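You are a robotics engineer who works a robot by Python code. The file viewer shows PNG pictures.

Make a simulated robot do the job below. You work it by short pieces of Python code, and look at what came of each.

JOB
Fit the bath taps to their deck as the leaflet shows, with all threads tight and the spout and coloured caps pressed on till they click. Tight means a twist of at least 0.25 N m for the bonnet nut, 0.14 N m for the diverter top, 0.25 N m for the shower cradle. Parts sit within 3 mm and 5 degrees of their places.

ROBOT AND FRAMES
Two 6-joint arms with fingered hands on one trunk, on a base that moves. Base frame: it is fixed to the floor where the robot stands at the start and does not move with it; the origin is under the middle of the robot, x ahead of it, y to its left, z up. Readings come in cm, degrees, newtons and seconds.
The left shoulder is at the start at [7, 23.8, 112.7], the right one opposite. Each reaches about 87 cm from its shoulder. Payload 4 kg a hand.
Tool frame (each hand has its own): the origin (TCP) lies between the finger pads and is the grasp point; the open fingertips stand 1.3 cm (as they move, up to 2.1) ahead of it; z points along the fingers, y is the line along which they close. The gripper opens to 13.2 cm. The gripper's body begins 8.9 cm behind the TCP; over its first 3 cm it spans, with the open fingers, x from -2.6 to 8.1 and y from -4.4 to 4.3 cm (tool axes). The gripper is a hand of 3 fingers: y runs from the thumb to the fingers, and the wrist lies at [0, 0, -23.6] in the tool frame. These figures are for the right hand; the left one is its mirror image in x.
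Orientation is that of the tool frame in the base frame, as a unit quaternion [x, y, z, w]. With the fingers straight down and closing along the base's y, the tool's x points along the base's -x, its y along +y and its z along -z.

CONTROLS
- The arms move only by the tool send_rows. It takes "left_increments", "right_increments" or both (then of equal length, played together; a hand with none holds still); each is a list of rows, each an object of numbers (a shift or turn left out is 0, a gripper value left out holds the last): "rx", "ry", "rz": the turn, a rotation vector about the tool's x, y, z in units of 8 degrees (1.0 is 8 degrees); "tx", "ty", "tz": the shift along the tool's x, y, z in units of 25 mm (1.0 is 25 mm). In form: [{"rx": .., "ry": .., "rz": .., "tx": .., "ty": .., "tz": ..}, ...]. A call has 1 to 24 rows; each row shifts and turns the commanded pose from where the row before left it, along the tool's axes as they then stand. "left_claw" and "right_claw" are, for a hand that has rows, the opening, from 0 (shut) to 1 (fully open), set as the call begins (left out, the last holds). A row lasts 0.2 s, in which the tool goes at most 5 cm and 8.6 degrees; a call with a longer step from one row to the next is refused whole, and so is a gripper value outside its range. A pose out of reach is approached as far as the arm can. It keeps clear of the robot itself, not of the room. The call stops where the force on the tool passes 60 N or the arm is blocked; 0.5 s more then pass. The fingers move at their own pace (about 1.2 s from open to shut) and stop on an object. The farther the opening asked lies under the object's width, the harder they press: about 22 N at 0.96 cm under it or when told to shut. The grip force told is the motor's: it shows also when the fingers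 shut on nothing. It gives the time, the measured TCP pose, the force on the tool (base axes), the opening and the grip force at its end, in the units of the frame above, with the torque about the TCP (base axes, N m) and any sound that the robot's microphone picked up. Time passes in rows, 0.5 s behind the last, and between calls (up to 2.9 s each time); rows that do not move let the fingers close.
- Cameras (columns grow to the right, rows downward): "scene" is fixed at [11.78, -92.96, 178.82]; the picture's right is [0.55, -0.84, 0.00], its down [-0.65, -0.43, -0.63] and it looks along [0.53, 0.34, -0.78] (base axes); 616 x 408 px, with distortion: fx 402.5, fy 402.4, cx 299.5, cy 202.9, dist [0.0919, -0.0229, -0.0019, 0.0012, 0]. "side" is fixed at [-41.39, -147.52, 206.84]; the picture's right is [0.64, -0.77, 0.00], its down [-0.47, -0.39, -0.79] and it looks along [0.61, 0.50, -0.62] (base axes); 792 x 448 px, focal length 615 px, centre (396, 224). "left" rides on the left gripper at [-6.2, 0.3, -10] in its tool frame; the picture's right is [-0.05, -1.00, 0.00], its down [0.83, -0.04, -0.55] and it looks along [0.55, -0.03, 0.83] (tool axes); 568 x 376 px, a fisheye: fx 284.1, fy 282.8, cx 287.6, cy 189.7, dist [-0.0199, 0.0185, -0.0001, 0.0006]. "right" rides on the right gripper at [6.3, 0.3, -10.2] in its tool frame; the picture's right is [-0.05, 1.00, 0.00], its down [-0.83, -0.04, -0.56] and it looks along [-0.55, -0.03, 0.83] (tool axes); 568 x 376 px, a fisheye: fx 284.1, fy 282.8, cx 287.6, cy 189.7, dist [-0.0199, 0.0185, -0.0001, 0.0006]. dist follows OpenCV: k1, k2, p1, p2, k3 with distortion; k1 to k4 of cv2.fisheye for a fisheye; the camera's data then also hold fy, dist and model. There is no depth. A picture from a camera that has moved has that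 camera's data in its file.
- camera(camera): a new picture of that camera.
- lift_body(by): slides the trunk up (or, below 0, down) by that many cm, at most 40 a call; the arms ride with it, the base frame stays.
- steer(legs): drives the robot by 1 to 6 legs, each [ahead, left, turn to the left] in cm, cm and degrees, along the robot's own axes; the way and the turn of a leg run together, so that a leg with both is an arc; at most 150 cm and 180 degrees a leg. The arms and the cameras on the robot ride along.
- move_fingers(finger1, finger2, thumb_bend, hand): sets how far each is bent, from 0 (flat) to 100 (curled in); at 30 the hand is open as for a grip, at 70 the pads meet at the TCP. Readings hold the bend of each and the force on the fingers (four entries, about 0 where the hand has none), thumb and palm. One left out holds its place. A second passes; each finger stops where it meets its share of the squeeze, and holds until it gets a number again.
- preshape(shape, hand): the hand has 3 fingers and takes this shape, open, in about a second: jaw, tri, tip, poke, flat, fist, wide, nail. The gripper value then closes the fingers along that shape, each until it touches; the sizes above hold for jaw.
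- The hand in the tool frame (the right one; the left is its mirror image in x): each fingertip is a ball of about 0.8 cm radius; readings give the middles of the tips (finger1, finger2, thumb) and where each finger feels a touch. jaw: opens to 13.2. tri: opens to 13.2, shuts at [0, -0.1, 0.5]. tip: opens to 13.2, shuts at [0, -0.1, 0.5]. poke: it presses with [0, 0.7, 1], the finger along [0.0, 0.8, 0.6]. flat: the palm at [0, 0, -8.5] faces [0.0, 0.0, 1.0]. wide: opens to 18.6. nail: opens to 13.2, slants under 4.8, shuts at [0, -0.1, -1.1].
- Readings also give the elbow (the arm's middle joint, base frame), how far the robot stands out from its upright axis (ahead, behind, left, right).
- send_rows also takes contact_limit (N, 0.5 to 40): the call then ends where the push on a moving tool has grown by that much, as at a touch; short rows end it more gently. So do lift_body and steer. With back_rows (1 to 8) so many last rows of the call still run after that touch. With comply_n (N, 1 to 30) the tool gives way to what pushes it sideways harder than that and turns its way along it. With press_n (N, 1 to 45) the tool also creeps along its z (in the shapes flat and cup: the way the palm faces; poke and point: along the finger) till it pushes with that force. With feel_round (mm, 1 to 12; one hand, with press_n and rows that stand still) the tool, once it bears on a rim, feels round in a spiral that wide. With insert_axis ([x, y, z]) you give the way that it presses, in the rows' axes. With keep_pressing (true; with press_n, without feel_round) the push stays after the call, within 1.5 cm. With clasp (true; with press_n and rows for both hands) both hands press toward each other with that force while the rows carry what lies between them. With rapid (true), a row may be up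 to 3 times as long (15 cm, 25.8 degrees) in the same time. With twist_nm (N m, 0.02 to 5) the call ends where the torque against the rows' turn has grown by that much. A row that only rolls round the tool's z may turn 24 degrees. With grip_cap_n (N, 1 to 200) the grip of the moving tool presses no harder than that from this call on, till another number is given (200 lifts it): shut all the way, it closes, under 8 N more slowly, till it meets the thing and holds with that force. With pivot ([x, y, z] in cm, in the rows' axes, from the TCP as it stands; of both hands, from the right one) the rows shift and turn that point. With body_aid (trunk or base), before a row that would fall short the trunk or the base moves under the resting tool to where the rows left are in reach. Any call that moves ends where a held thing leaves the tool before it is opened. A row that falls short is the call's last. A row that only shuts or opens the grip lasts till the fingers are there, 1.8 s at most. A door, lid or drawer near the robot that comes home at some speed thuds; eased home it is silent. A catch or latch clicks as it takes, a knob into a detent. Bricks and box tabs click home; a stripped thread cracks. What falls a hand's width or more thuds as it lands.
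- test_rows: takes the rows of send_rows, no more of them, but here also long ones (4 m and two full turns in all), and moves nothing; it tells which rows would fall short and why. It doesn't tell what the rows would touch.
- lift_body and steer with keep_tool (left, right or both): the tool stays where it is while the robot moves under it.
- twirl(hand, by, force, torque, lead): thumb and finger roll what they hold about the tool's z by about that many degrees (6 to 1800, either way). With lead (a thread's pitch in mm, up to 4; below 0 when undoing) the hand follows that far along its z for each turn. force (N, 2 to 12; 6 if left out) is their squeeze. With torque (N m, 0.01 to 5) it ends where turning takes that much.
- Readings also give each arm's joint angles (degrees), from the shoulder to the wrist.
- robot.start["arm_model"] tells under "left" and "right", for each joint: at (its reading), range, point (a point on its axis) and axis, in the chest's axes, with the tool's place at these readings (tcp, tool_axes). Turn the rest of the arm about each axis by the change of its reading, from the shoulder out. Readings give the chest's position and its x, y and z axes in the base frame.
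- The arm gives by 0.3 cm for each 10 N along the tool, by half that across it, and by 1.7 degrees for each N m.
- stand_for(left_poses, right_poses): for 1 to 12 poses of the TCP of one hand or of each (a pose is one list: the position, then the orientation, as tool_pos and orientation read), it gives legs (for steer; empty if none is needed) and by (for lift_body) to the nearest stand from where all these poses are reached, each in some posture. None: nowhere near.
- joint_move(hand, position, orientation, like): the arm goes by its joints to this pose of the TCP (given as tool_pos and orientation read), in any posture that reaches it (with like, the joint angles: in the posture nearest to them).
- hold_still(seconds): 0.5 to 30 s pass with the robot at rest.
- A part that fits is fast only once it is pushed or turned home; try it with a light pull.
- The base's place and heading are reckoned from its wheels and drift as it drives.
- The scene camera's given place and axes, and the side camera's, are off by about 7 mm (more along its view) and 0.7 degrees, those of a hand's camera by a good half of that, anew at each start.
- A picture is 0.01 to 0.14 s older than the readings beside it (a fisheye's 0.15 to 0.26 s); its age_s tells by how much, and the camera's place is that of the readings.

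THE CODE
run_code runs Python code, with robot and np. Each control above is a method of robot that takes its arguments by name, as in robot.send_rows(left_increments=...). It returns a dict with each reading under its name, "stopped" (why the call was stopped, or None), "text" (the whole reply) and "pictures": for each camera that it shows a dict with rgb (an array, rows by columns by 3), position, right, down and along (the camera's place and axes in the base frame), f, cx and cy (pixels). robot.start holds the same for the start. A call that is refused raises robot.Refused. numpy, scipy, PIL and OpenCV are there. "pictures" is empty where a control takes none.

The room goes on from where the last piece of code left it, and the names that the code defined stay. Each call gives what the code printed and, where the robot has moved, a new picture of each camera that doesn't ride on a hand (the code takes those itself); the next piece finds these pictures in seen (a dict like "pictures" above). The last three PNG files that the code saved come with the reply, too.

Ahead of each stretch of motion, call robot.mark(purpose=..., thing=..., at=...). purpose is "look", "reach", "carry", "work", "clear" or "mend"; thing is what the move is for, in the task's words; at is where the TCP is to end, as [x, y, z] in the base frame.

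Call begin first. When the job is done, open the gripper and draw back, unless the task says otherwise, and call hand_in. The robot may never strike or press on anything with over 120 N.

Request:
begin()

```text
The code runs in /workdir/runs/start0.
time: 0.0
left_tool_pos: [43.28, 23.77, 62.61]
left_orientation: [0.001, 1.0, 0.001, -0.001]
left_contact_force: [-0.4, 0.4, 0.2]
left_moment: [0.04, 0.01, -0.02]
left_gripper_width: 13.17
left_finger_force: 0.1
left_shape: jaw
left_bend: [30.0, 30.0, 30.0]
left_finger forces: [0.0, 0.1, 0.1, 0.0, 0.1, 0.0]
left_fingertips: [[-1.21, 7.39, 0.47], [1.22, 7.43, 0.49], [-0.02, -7.43, 0.38]]
left_joint angles: [3.4, 0.0, 0.0, 101.8, 0.0, -105.2, 90.0]
left_elbow: [12.17, 24.0, 80.89]
right_tool_pos: [25.99, -36.54, 110.81]
right_orientation: [0.0, 1.0, 0.0, 0.0]
right_contact_force: [-0.5, 0.0, -0.5]
right_moment: [0.01, -0.01, 0.0]
right_gripper_width: 13.16
right_finger_force: 0.1
right_shape: jaw
right_bend: [30.0, 30.0, 30.0]
right_finger forces: [0.0, 0.1, 0.0, 0.0, 0.0, 0.0]
right_fingertips: [[1.25, 7.45, 0.53], [-1.2, 7.46, 0.49], [-0.05, -7.48, 0.44]]
right_joint angles: [41.4, 107.1, 0.0, 131.7, -50.0, 110.4, 132.6]
right_elbow: [3.12, -54.34, 121.57]
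trunk travel left (down, up): [-57.3, 36.7]
robot x, y, heading: [0.21, 0.23, 0.0]
stands out: [52.0, 23.5, 32.0, 62.3]
chest position: [0.15, -0.05, 112.78]
chest axes: [[1.0, 0.0, -0.0014], [0.0, 1.0, 0.0009], [0.0014, -0.0009, 1.0]]
at 0 s; pictures: scene, side
```

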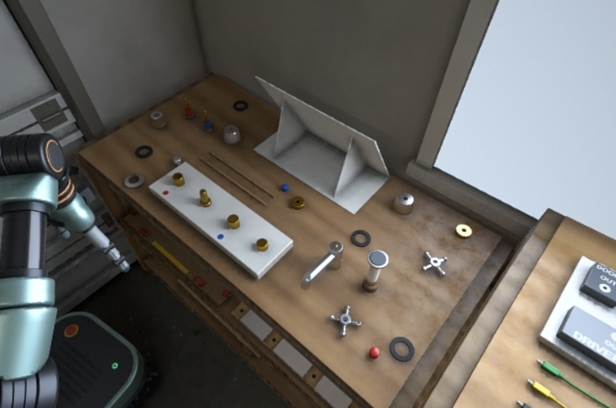

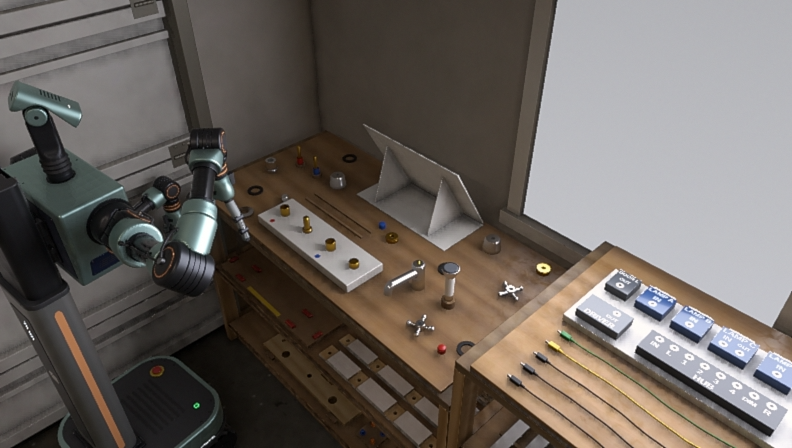

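```python
from PIL import Image
import cv2, os, json
print(robot.start.keys())
print({k:v for k,v in robot.start['arm_model'].items()})
pics={}
for c in ['scene','side','left','right']:
    r=robot.camera(camera=c)
    p=r['pictures'][c]; pics[c]=p
    print(c,{k:v for k,v in p.items() if k!='rgb'})
def save(img,name,s=1):
    im=Image.fromarray(np.asarray(img).astype(np.uint8))
    if s!=1: im=im.resize((int(im.width*s),int(im.height*s)),Image.LANCZOS)
    im.save(name)
save(pics['scene']['rgb'],'scene.png',3)
save(pics['left']['rgb'],'left.png',2)
save(pics['right']['rgb'],'right.png',2)
print(os.getcwd())
```

```text
dict_keys(['stopped', 'text', 'time', 'left_tool_pos', 'left_orientation', 'left_contact_force', 'left_moment', 'left_gripper_width', 'left_finger_force', 'left_shape', 'left_bend', 'left_finger forces', 'left_fingertips', 'left_joint angles', 'left_elbow', 'right_tool_pos', 'right_orientation', 'right_contact_force', 'right_moment', 'right_gripper_width', 'right_finger_force', 'right_shape', 'right_bend', 'right_finger forces', 'right_fingertips', 'right_joint angles', 'right_elbow', 'trunk travel left (down, up)', 'robot x, y, heading', 'stands out', 'chest position', 'chest axes', 'pictures', 'arm_model'])
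{'left': {'at': [3.43, 0.0, 0.0, 101.76, 0.0, -105.16, 90.0], 'range': [[-66.0, 170.0], [-23.0, 147.0], [0.0, 0.0], [2.0, 144.0], [-164.0, 164.0], [-115.0, 115.0], [-172.0, 172.0]], 'point': [[6.85, 16.89, 0.04], [6.85, 23.87, 0.03], [7.43, 23.86, -9.57], [11.79, 23.84, -31.78], [22.32, 23.84, -32.01], [43.01, 23.85, -26.36], [43.02, 23.84, -31.86]], 'axis': [[0.0, -1.0, 0.0009], [0.9981, 0.0001, 0.0612], [0.0, 0.0, 0.0], [0.0, -1.0, 0.0008], [-0.9647, -0.0002, -0.2633], [0.0, -1.0, 0.0008], [-0.0018, 0.0008, 1.0]], 'slides': [False, False, False, False, False, False, False], 'tcp': [43.06, 23.83, -49.99], 'tool_axes': [[-1.0, 0.0, -0.0018], [0.0, 1.0, -0.0008], [0.0018, -0.0008, -1.0]]}, 'right': {'at': [41.44, 107.05, 0.0, 131.65, -49.97, 110.38, 132.59], 'range': [[-66.0, 170.0], [-23.0, 147.0], [0.0, 0.0], [2.0, 144.0], [-164.0, 164.0], [-115.0, 115.0], [-172.0, 172.0]], 'point': [[6.85, -16.69, 0.07], [6.85, -23.67, 0.07], [4.98, -32.86, 2.19], [2.86, -54.3, 9.12], [10.86, -50.02, 14.45], [25.63, -36.39, 21.94], [25.65, -36.4, 16.44]], 'axis': [[0.0, -1.0, 0.0009], [-0.7488, -0.0006, -0.6628], [0.0, 0.0, 0.0], [-0.6337, 0.2939, 0.7156], [0.6887, 0.6357, 0.3488], [-0.6774, 0.7356, -0.0032], [0.0026, -0.002, -1.0]], 'slides': [False, False, False, False, False, False, False], 'tcp': [25.7, -36.43, -1.7], 'tool_axes': [[-1.0, -0.0008, -0.0026], [-0.0008, 1.0, -0.002], [0.0026, -0.002, -1.0]]}}
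scene {'position': array([ 11.78, -92.96, 178.82]), 'right': array([ 0.5489, -0.8359,  0.    ]), 'down': array([-0.6503, -0.427 , -0.6283]), 'along': array([ 0.5252,  0.3449, -0.7779]), 'f': 402.5, 'cx': 299.5, 'cy': 202.9, 'fy': 402.4, 'dist': array([ 0.0919, -0.0229, -0.0019,  0.0012,  0.    ]), 'model': 'radial', 'age_s': 0.084}
side {'position': array([ -41.39, -147.52,  206.84]), 'right': array([ 0.639 , -0.7692,  0.    ]), 'down': array([-0.4737, -0.3936, -0.7878]), 'along': array([ 0.606 ,  0.5034, -0.6159]), 'f': 615.4, 'cx': 396.0, 'cy': 224.0, 'age_s': 0.07}
left {'position': array([49.39, 24.15, 72.66]), 'right': array([ 0.0517, -0.9986, -0.0034]), 'down': array([-0.8297, -0.0448,  0.5563]), 'along': array([-0.5558, -0.0259, -0.8309]), 'f': 284.1, 'cx': 287.6, 'cy': 189.7, 'fy': 282.8, 'dist': array([-0.0199,  0.0185, -0.0001,  0.0006]), 'model': 'fisheye', 'age_s': 0.157}
right {'position': array([ 19.75, -36.45, 120.99]), 'right': array([5.160e-02, 9.987e-01, 2.000e-04]), 'down': array([ 0.8298, -0.0431,  0.5562]), 'along': array([ 0.5555, -0.0286, -0.831 ]), 'f': 284.1, 'cx': 287.6, 'cy': 189.7, 'fy': 282.8, 'dist': array([-0.0199,  0.0185, -0.0001,  0.0006]), 'model': 'fisheye', 'age_s': 0.261}
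/workdir/runs/start0
at 0 s; pictures: scene.png, left.png, right.png
```

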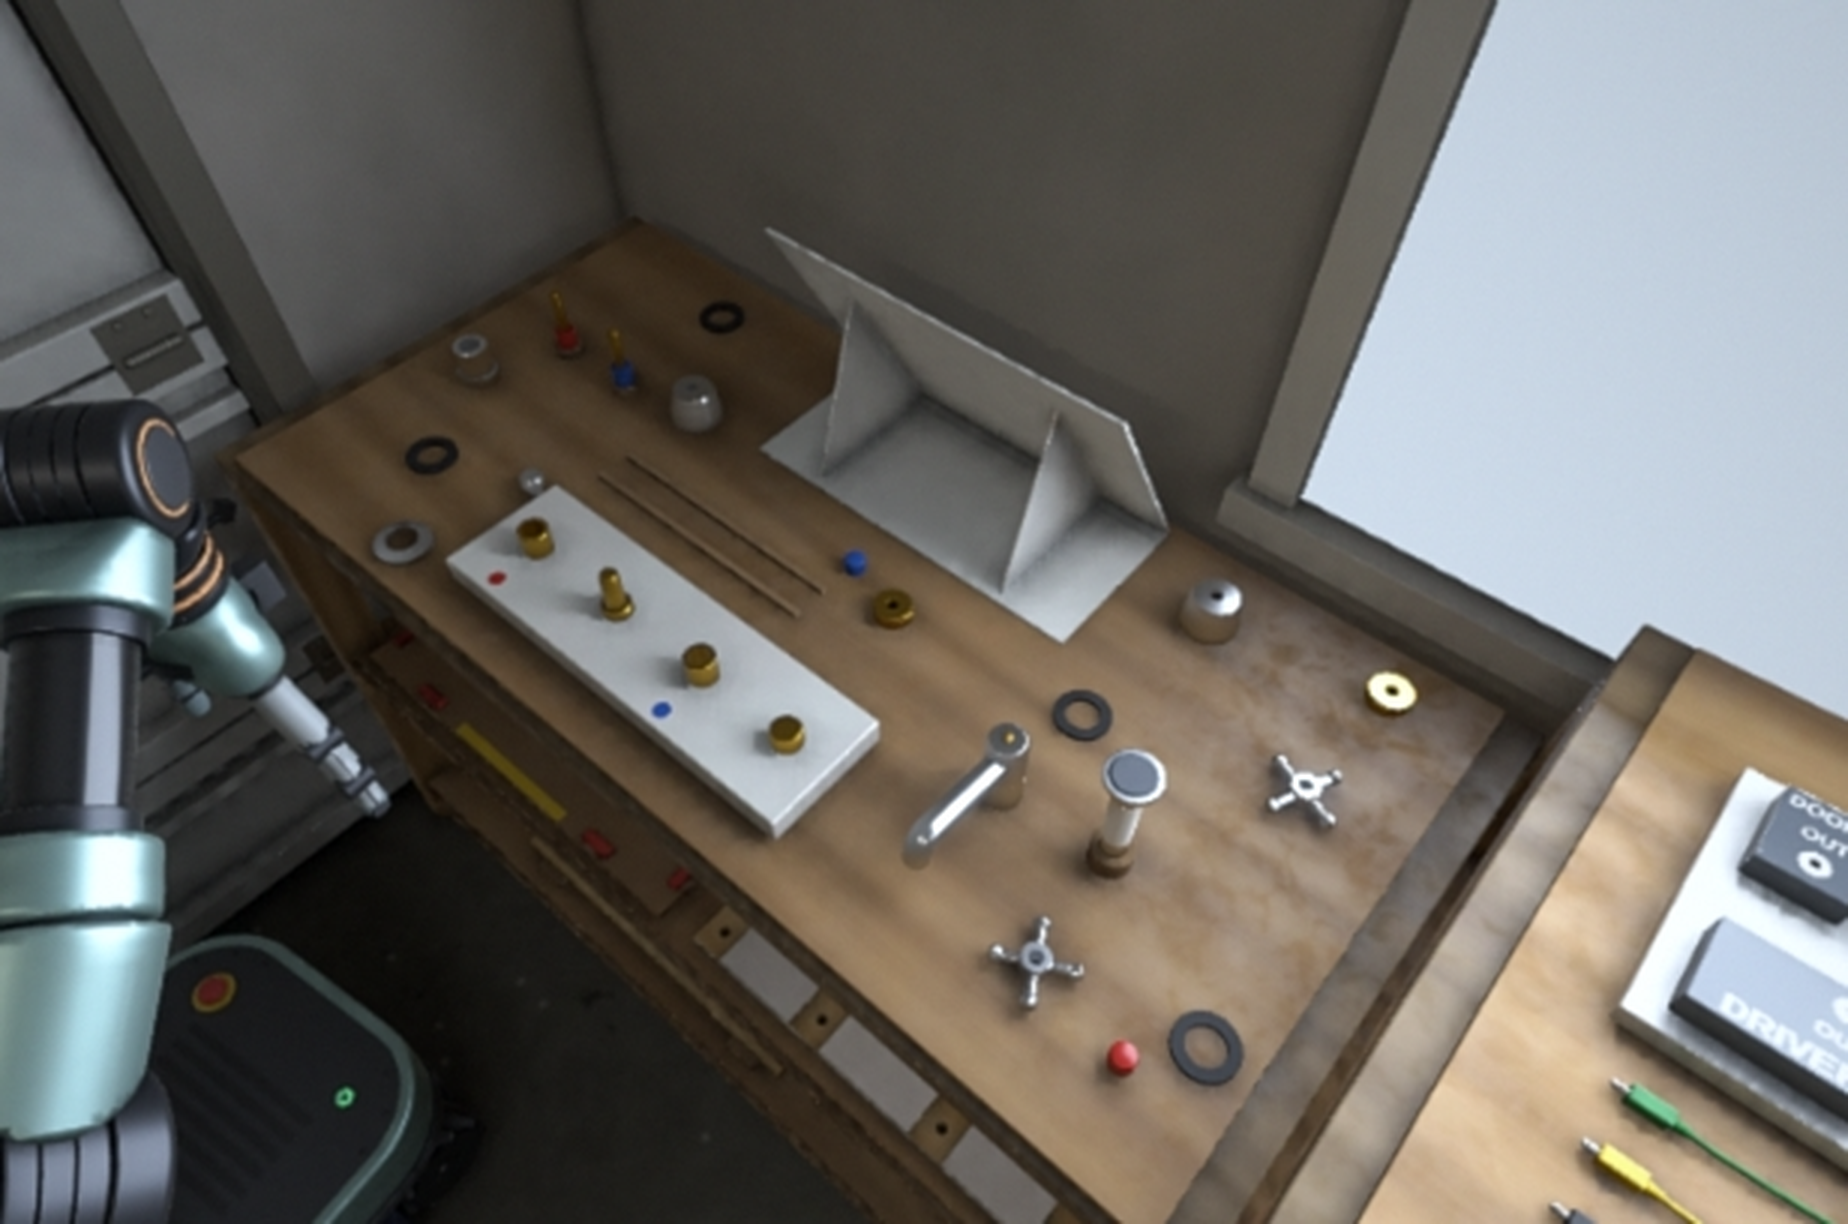

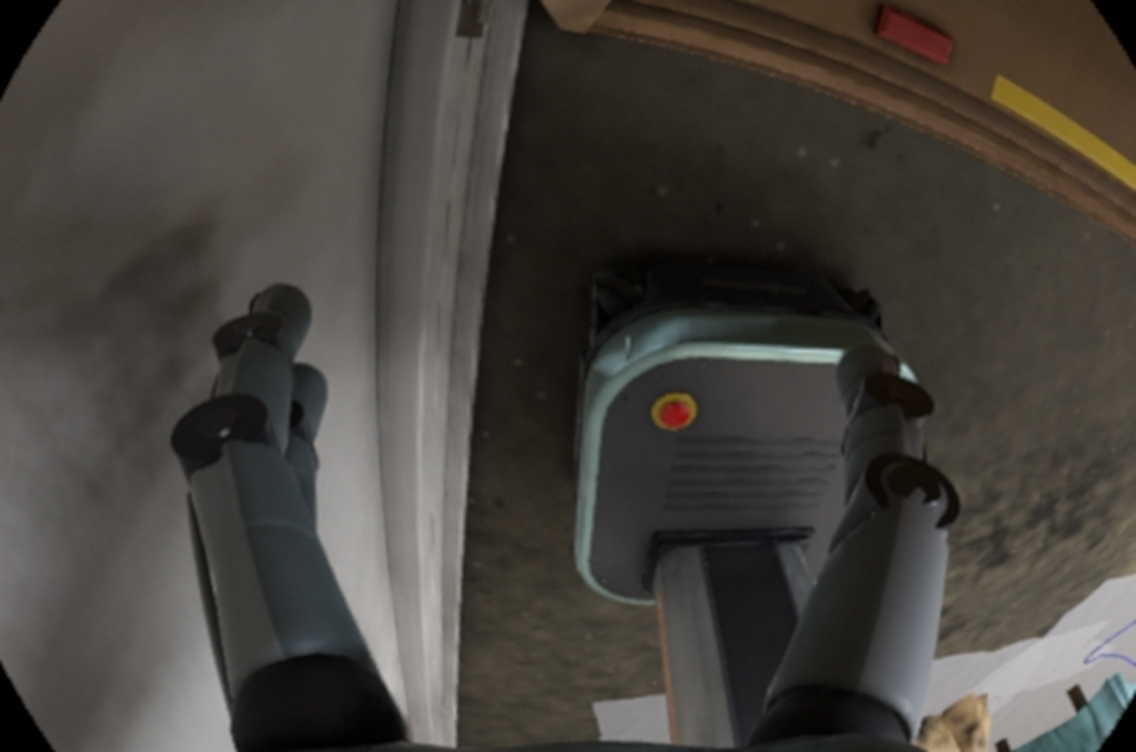

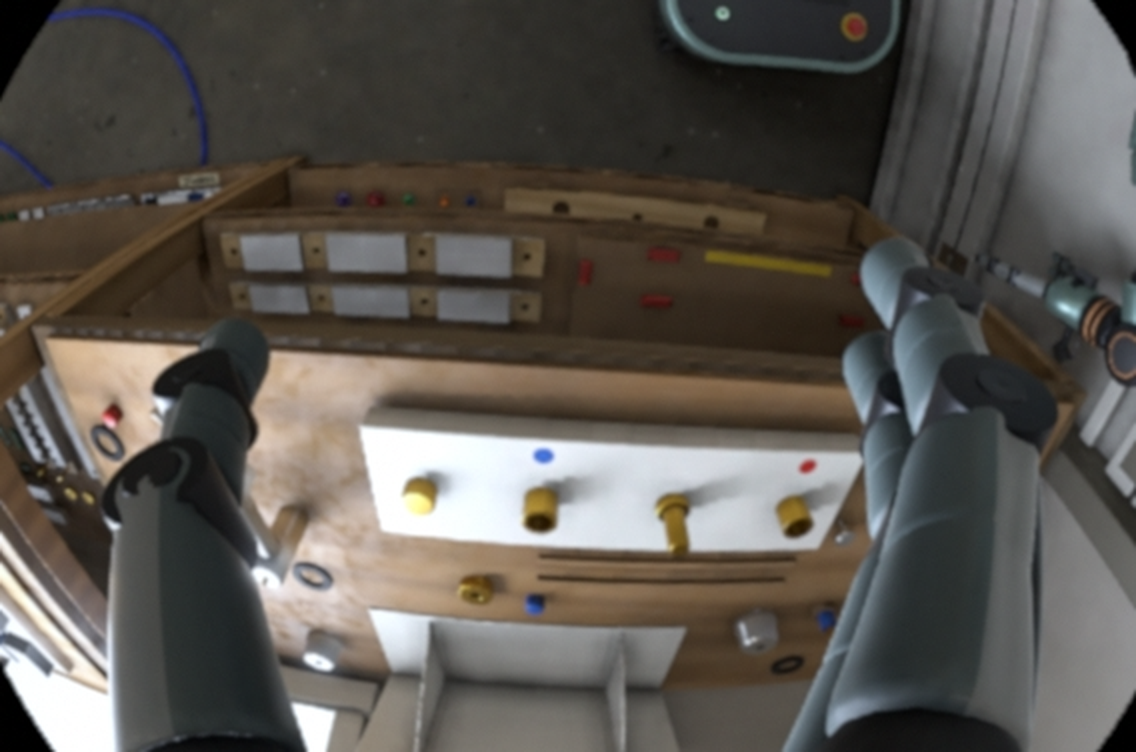

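```python
from scipy.spatial.transform import Rotation as Rot
np.set_printoptions(precision=2,suppress=True,linewidth=160)
def camR(p): return np.array([p['right'],p['down'],p['along']],float)  # rows
def Kmat(p): return np.array([[p['f'],0,p['cx']],[0,p.get('fy',p['f']),p['cy']],[0,0,1.]])
def ray(p,uv):
    uv=np.array(uv,float).reshape(-1,1,2)
    K=Kmat(p)
    if p.get('model')=='fisheye':
        xd=(uv[:,0,0]-K[0,2])/K[0,0]; yd=(uv[:,0,1]-K[1,2])/K[1,1]
        td=np.hypot(xd,yd); k=p['dist']; t=td.copy()
        for _ in range(20):
            f=t*(1+k[0]*t**2+k[1]*t**4+k[2]*t**6+k[3]*t**8)-td
            df=1+3*k[0]*t**2+5*k[1]*t**4+7*k[2]*t**6+9*k[3]*t**8
            t=t-f/df
        s=np.sin(t)/np.maximum(td,1e-9)
        d=np.stack([xd*s,yd*s,np.cos(t)],1)
    else:
        n=cv2.undistortPoints(uv,K,np.array(p.get('dist',np.zeros(5)),float))[:,0]
        d=np.c_[n,np.ones(len(n))]
    d=d@camR(p); d/=np.linalg.norm(d,axis=1,keepdims=True)
    return d if len(d)>1 else d[0]
def proj(p,X):
    X=np.array(X,float); sh=X.shape[:-1]; X=X.reshape(-1,3)
    c=(X-np.array(p['position']))@camR(p).T
    K=Kmat(p)
    if p.get('model')=='fisheye':
        r=np.hypot(c[:,0],c[:,1]); t=np.arctan2(r,c[:,2]); k=p['dist']
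        td=t*(1+k[0]*t**2+k[1]*t**4+k[2]*t**6+k[3]*t**8)
        x=c[:,0]/np.maximum(r,1e-9)*td; y=c[:,1]/np.maximum(r,1e-9)*td
    else:
        x=c[:,0]/c[:,2]; y=c[:,1]/c[:,2]
        k=p.get('dist',np.zeros(5)); r2=x*x+y*y
        rad=1+k[0]*r2+k[1]*r2**2+k[4]*r2**3
        x,y=x*rad+2*k[2]*x*y+k[3]*(r2+2*x*x), y*rad+k[2]*(r2+2*y*y)+2*k[3]*x*y
    return np.stack([K[0,0]*x+K[0,2],K[1,1]*y+K[1,2]],-1).reshape(sh+(2,))
def onz(p,uv,z):
    d=ray(p,uv); o=np.array(p['position'],float)
    t=(z-o[2])/d[...,2]
    return o+d*np.asarray(t)[...,None]
def tri(obs):
    A=np.zeros((3,3)); b=np.zeros(3)
    for p,uv in obs:
        d=ray(p,uv); M=np.eye(3)-np.outer(d,d); A+=M; b+=M@np.array(p['position'])
    X=np.linalg.solve(A,b)
    return X,[np.round(proj(p,X)-np.array(uv),1) for p,uv in obs]
def crop(p,box,s,name,grid=True,gamma=1.0,step=None):
    from PIL import ImageDraw
    img=p['rgb'] if isinstance(p,dict) else p
    x0,y0,x1,y1=[int(v) for v in box]
    a=np.asarray(img).astype(np.float32)
    if gamma!=1: a=255*(a/255)**gamma
    im=Image.fromarray(a.clip(0,255).astype(np.uint8)).crop((x0,y0,x1,y1)).resize((int((x1-x0)*s),int((y1-y0)*s)),Image.BICUBIC)
    if grid:
        d=ImageDraw.Draw(im); st=step or (10 if s>=6 else 20)
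        for x in range((x0//st+1)*st,x1,st):
            X=(x-x0+0.5)*s; d.line([(X,0),(X,8)],fill=(255,255,0)); d.text((X+2,8),str(x),fill=(255,255,0))
        for y in range((y0//st+1)*st,y1,st):
            Y=(y-y0+0.5)*s; d.line([(0,Y),(8,Y)],fill=(255,255,0)); d.text((10,Y-5),str(y),fill=(255,255,0))
    if name: im.save(name)
    return im
def avgpic(c,n=8):
    ps=[robot.camera(camera=c)['pictures'][c] for _ in range(n)]
    p=dict(ps[-1]); p['rgb']=np.mean([q['rgb'].astype(np.float32) for q in ps],0)
    print('diff',np.abs(ps[0]['rgb'].astype(float)-ps[-1]['rgb']).mean())
    return p
S0=avgpic('scene',4); D0=avgpic('side',4); R0=avgpic('right',4)
crop(D0,(220,110,420,300),8,'a.png',gamma=0.7)
crop(D0,(360,180,580,380),7,'b.png',gamma=0.8)
crop(S0,(100,60,320,290),7,'c.png',gamma=0.7)
```

```text
diff 0.810096765979119
diff 0.7987050565175565
diff 2.310016794026571
at 0 s; pictures: a.png, b.png, c.png
```

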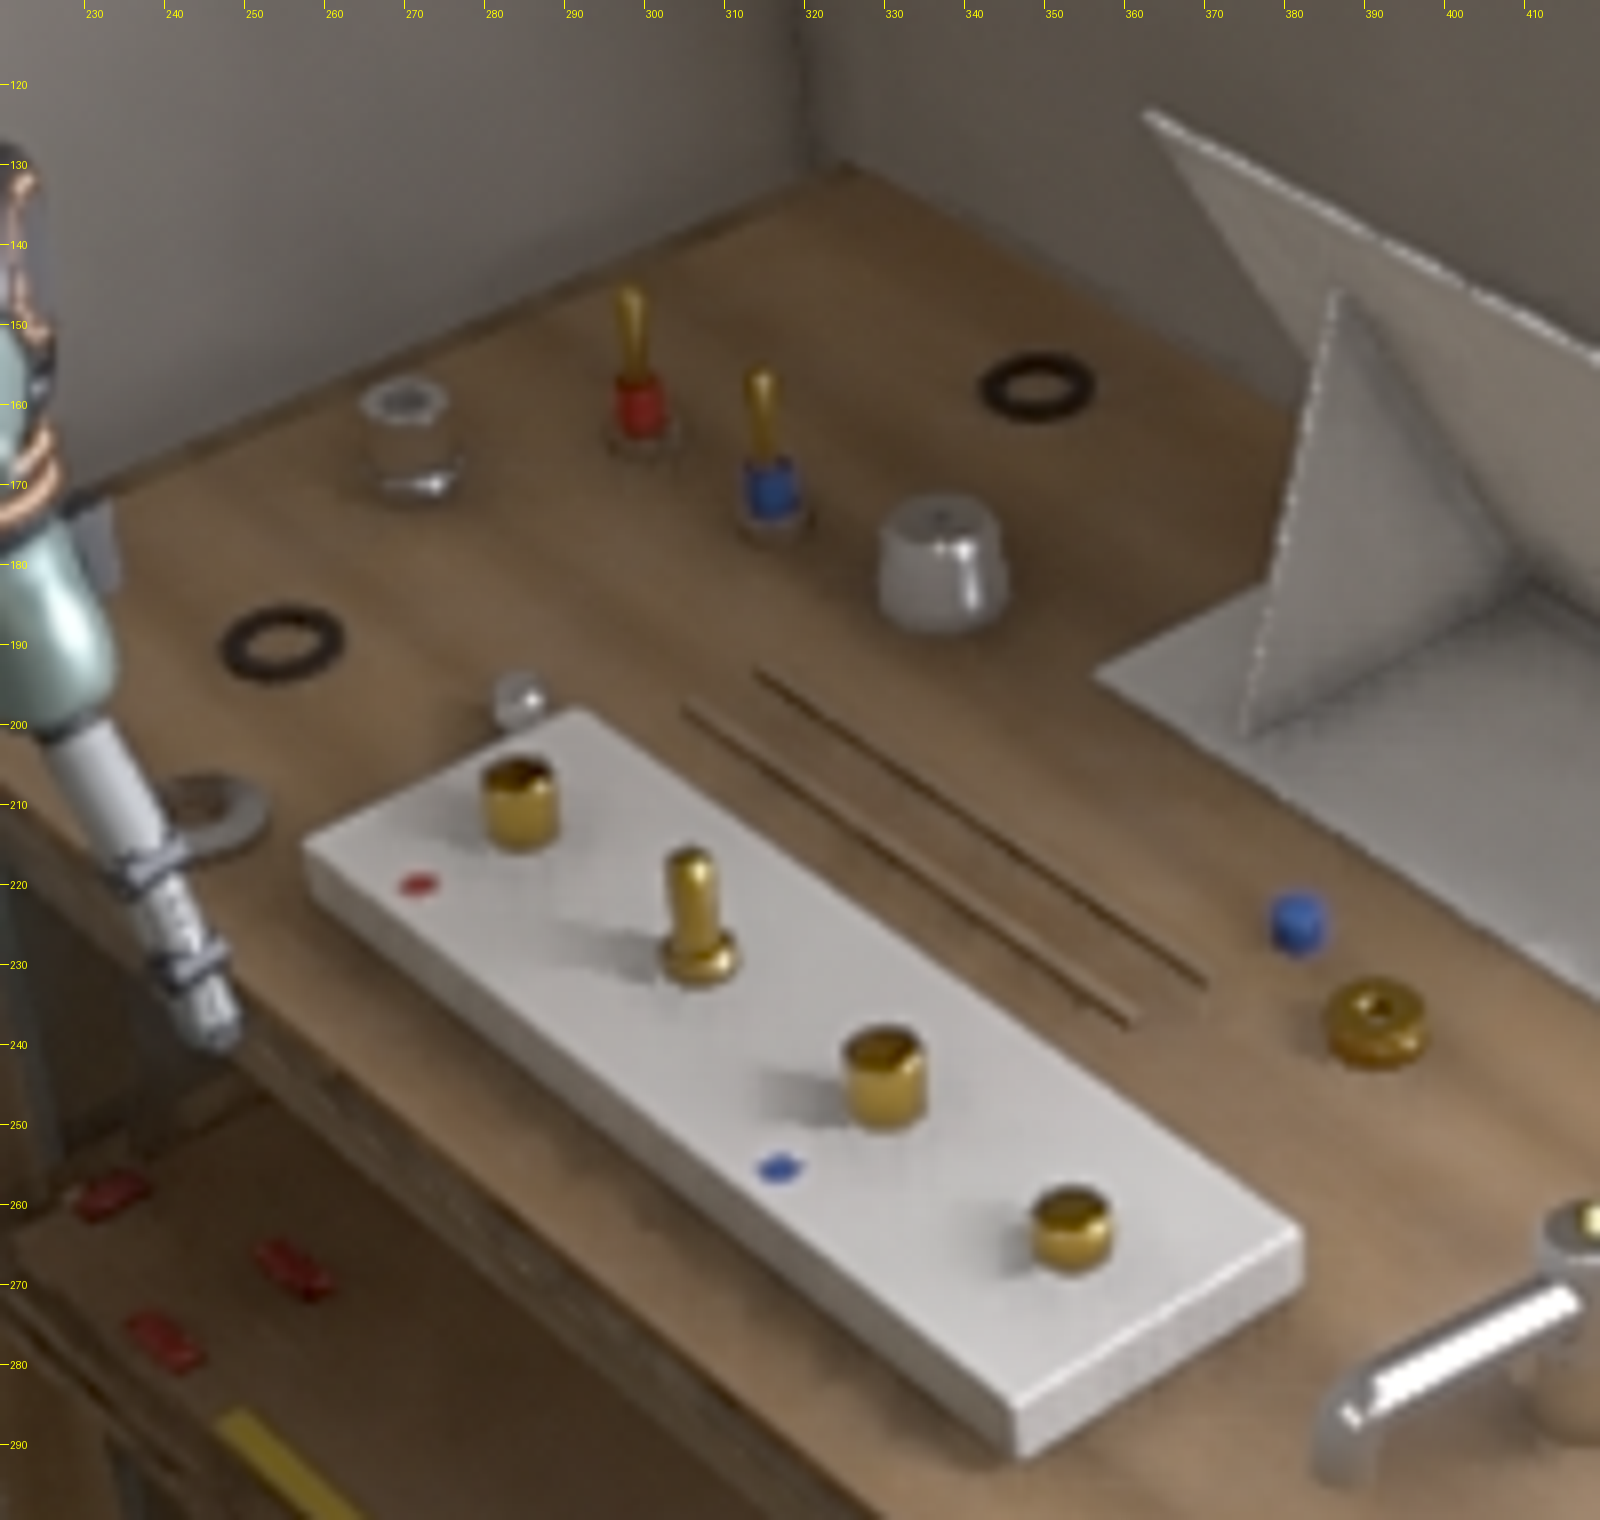

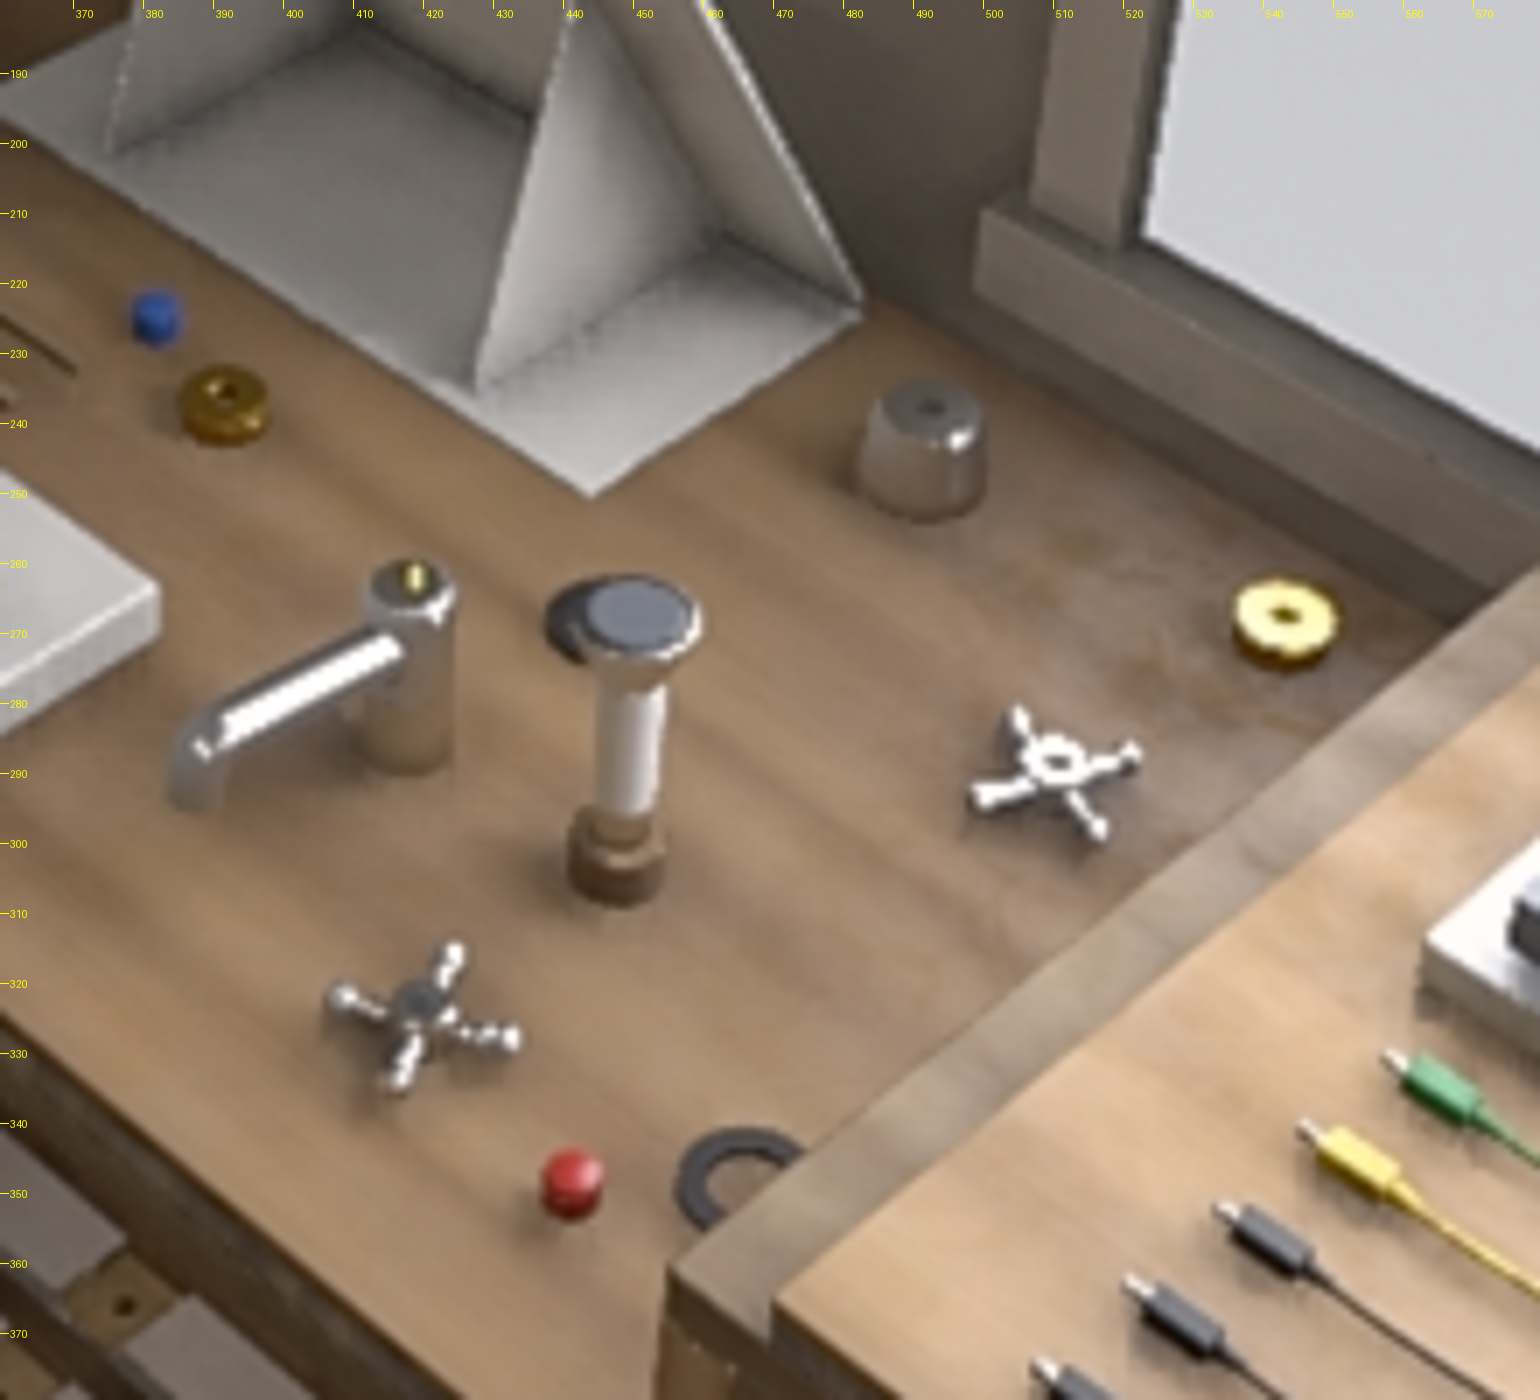

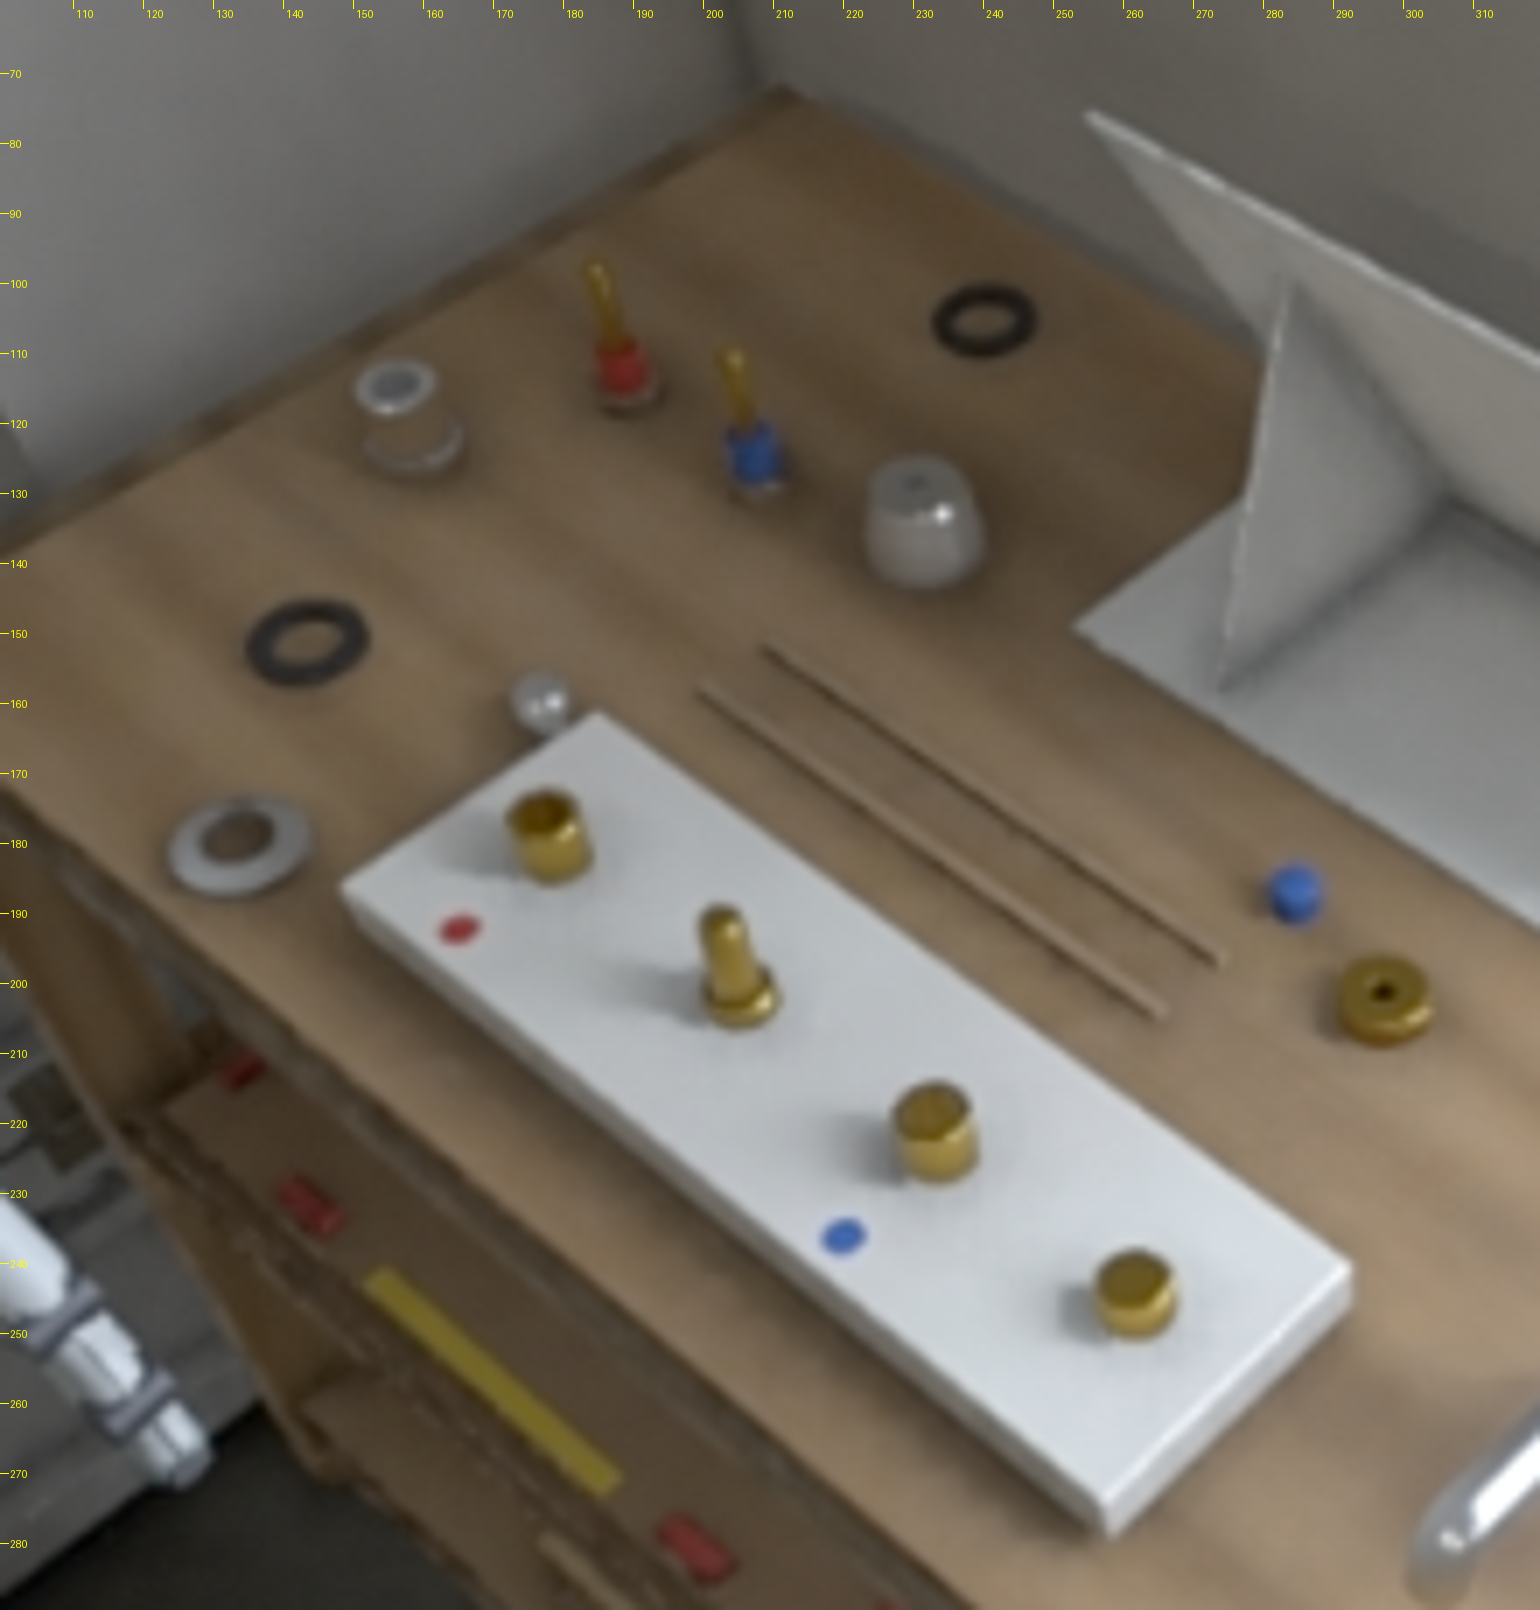

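```python
crop(R0,(0,150,300,376),5,'a.png',gamma=0.9,step=10)
crop(R0,(240,150,568,376),5,'b.png',gamma=0.8,step=10)
crop(S0,(280,110,530,408),6,'c.png',gamma=0.9)
```

```text
at 0 s; pictures: a.png, b.png, c.png
```

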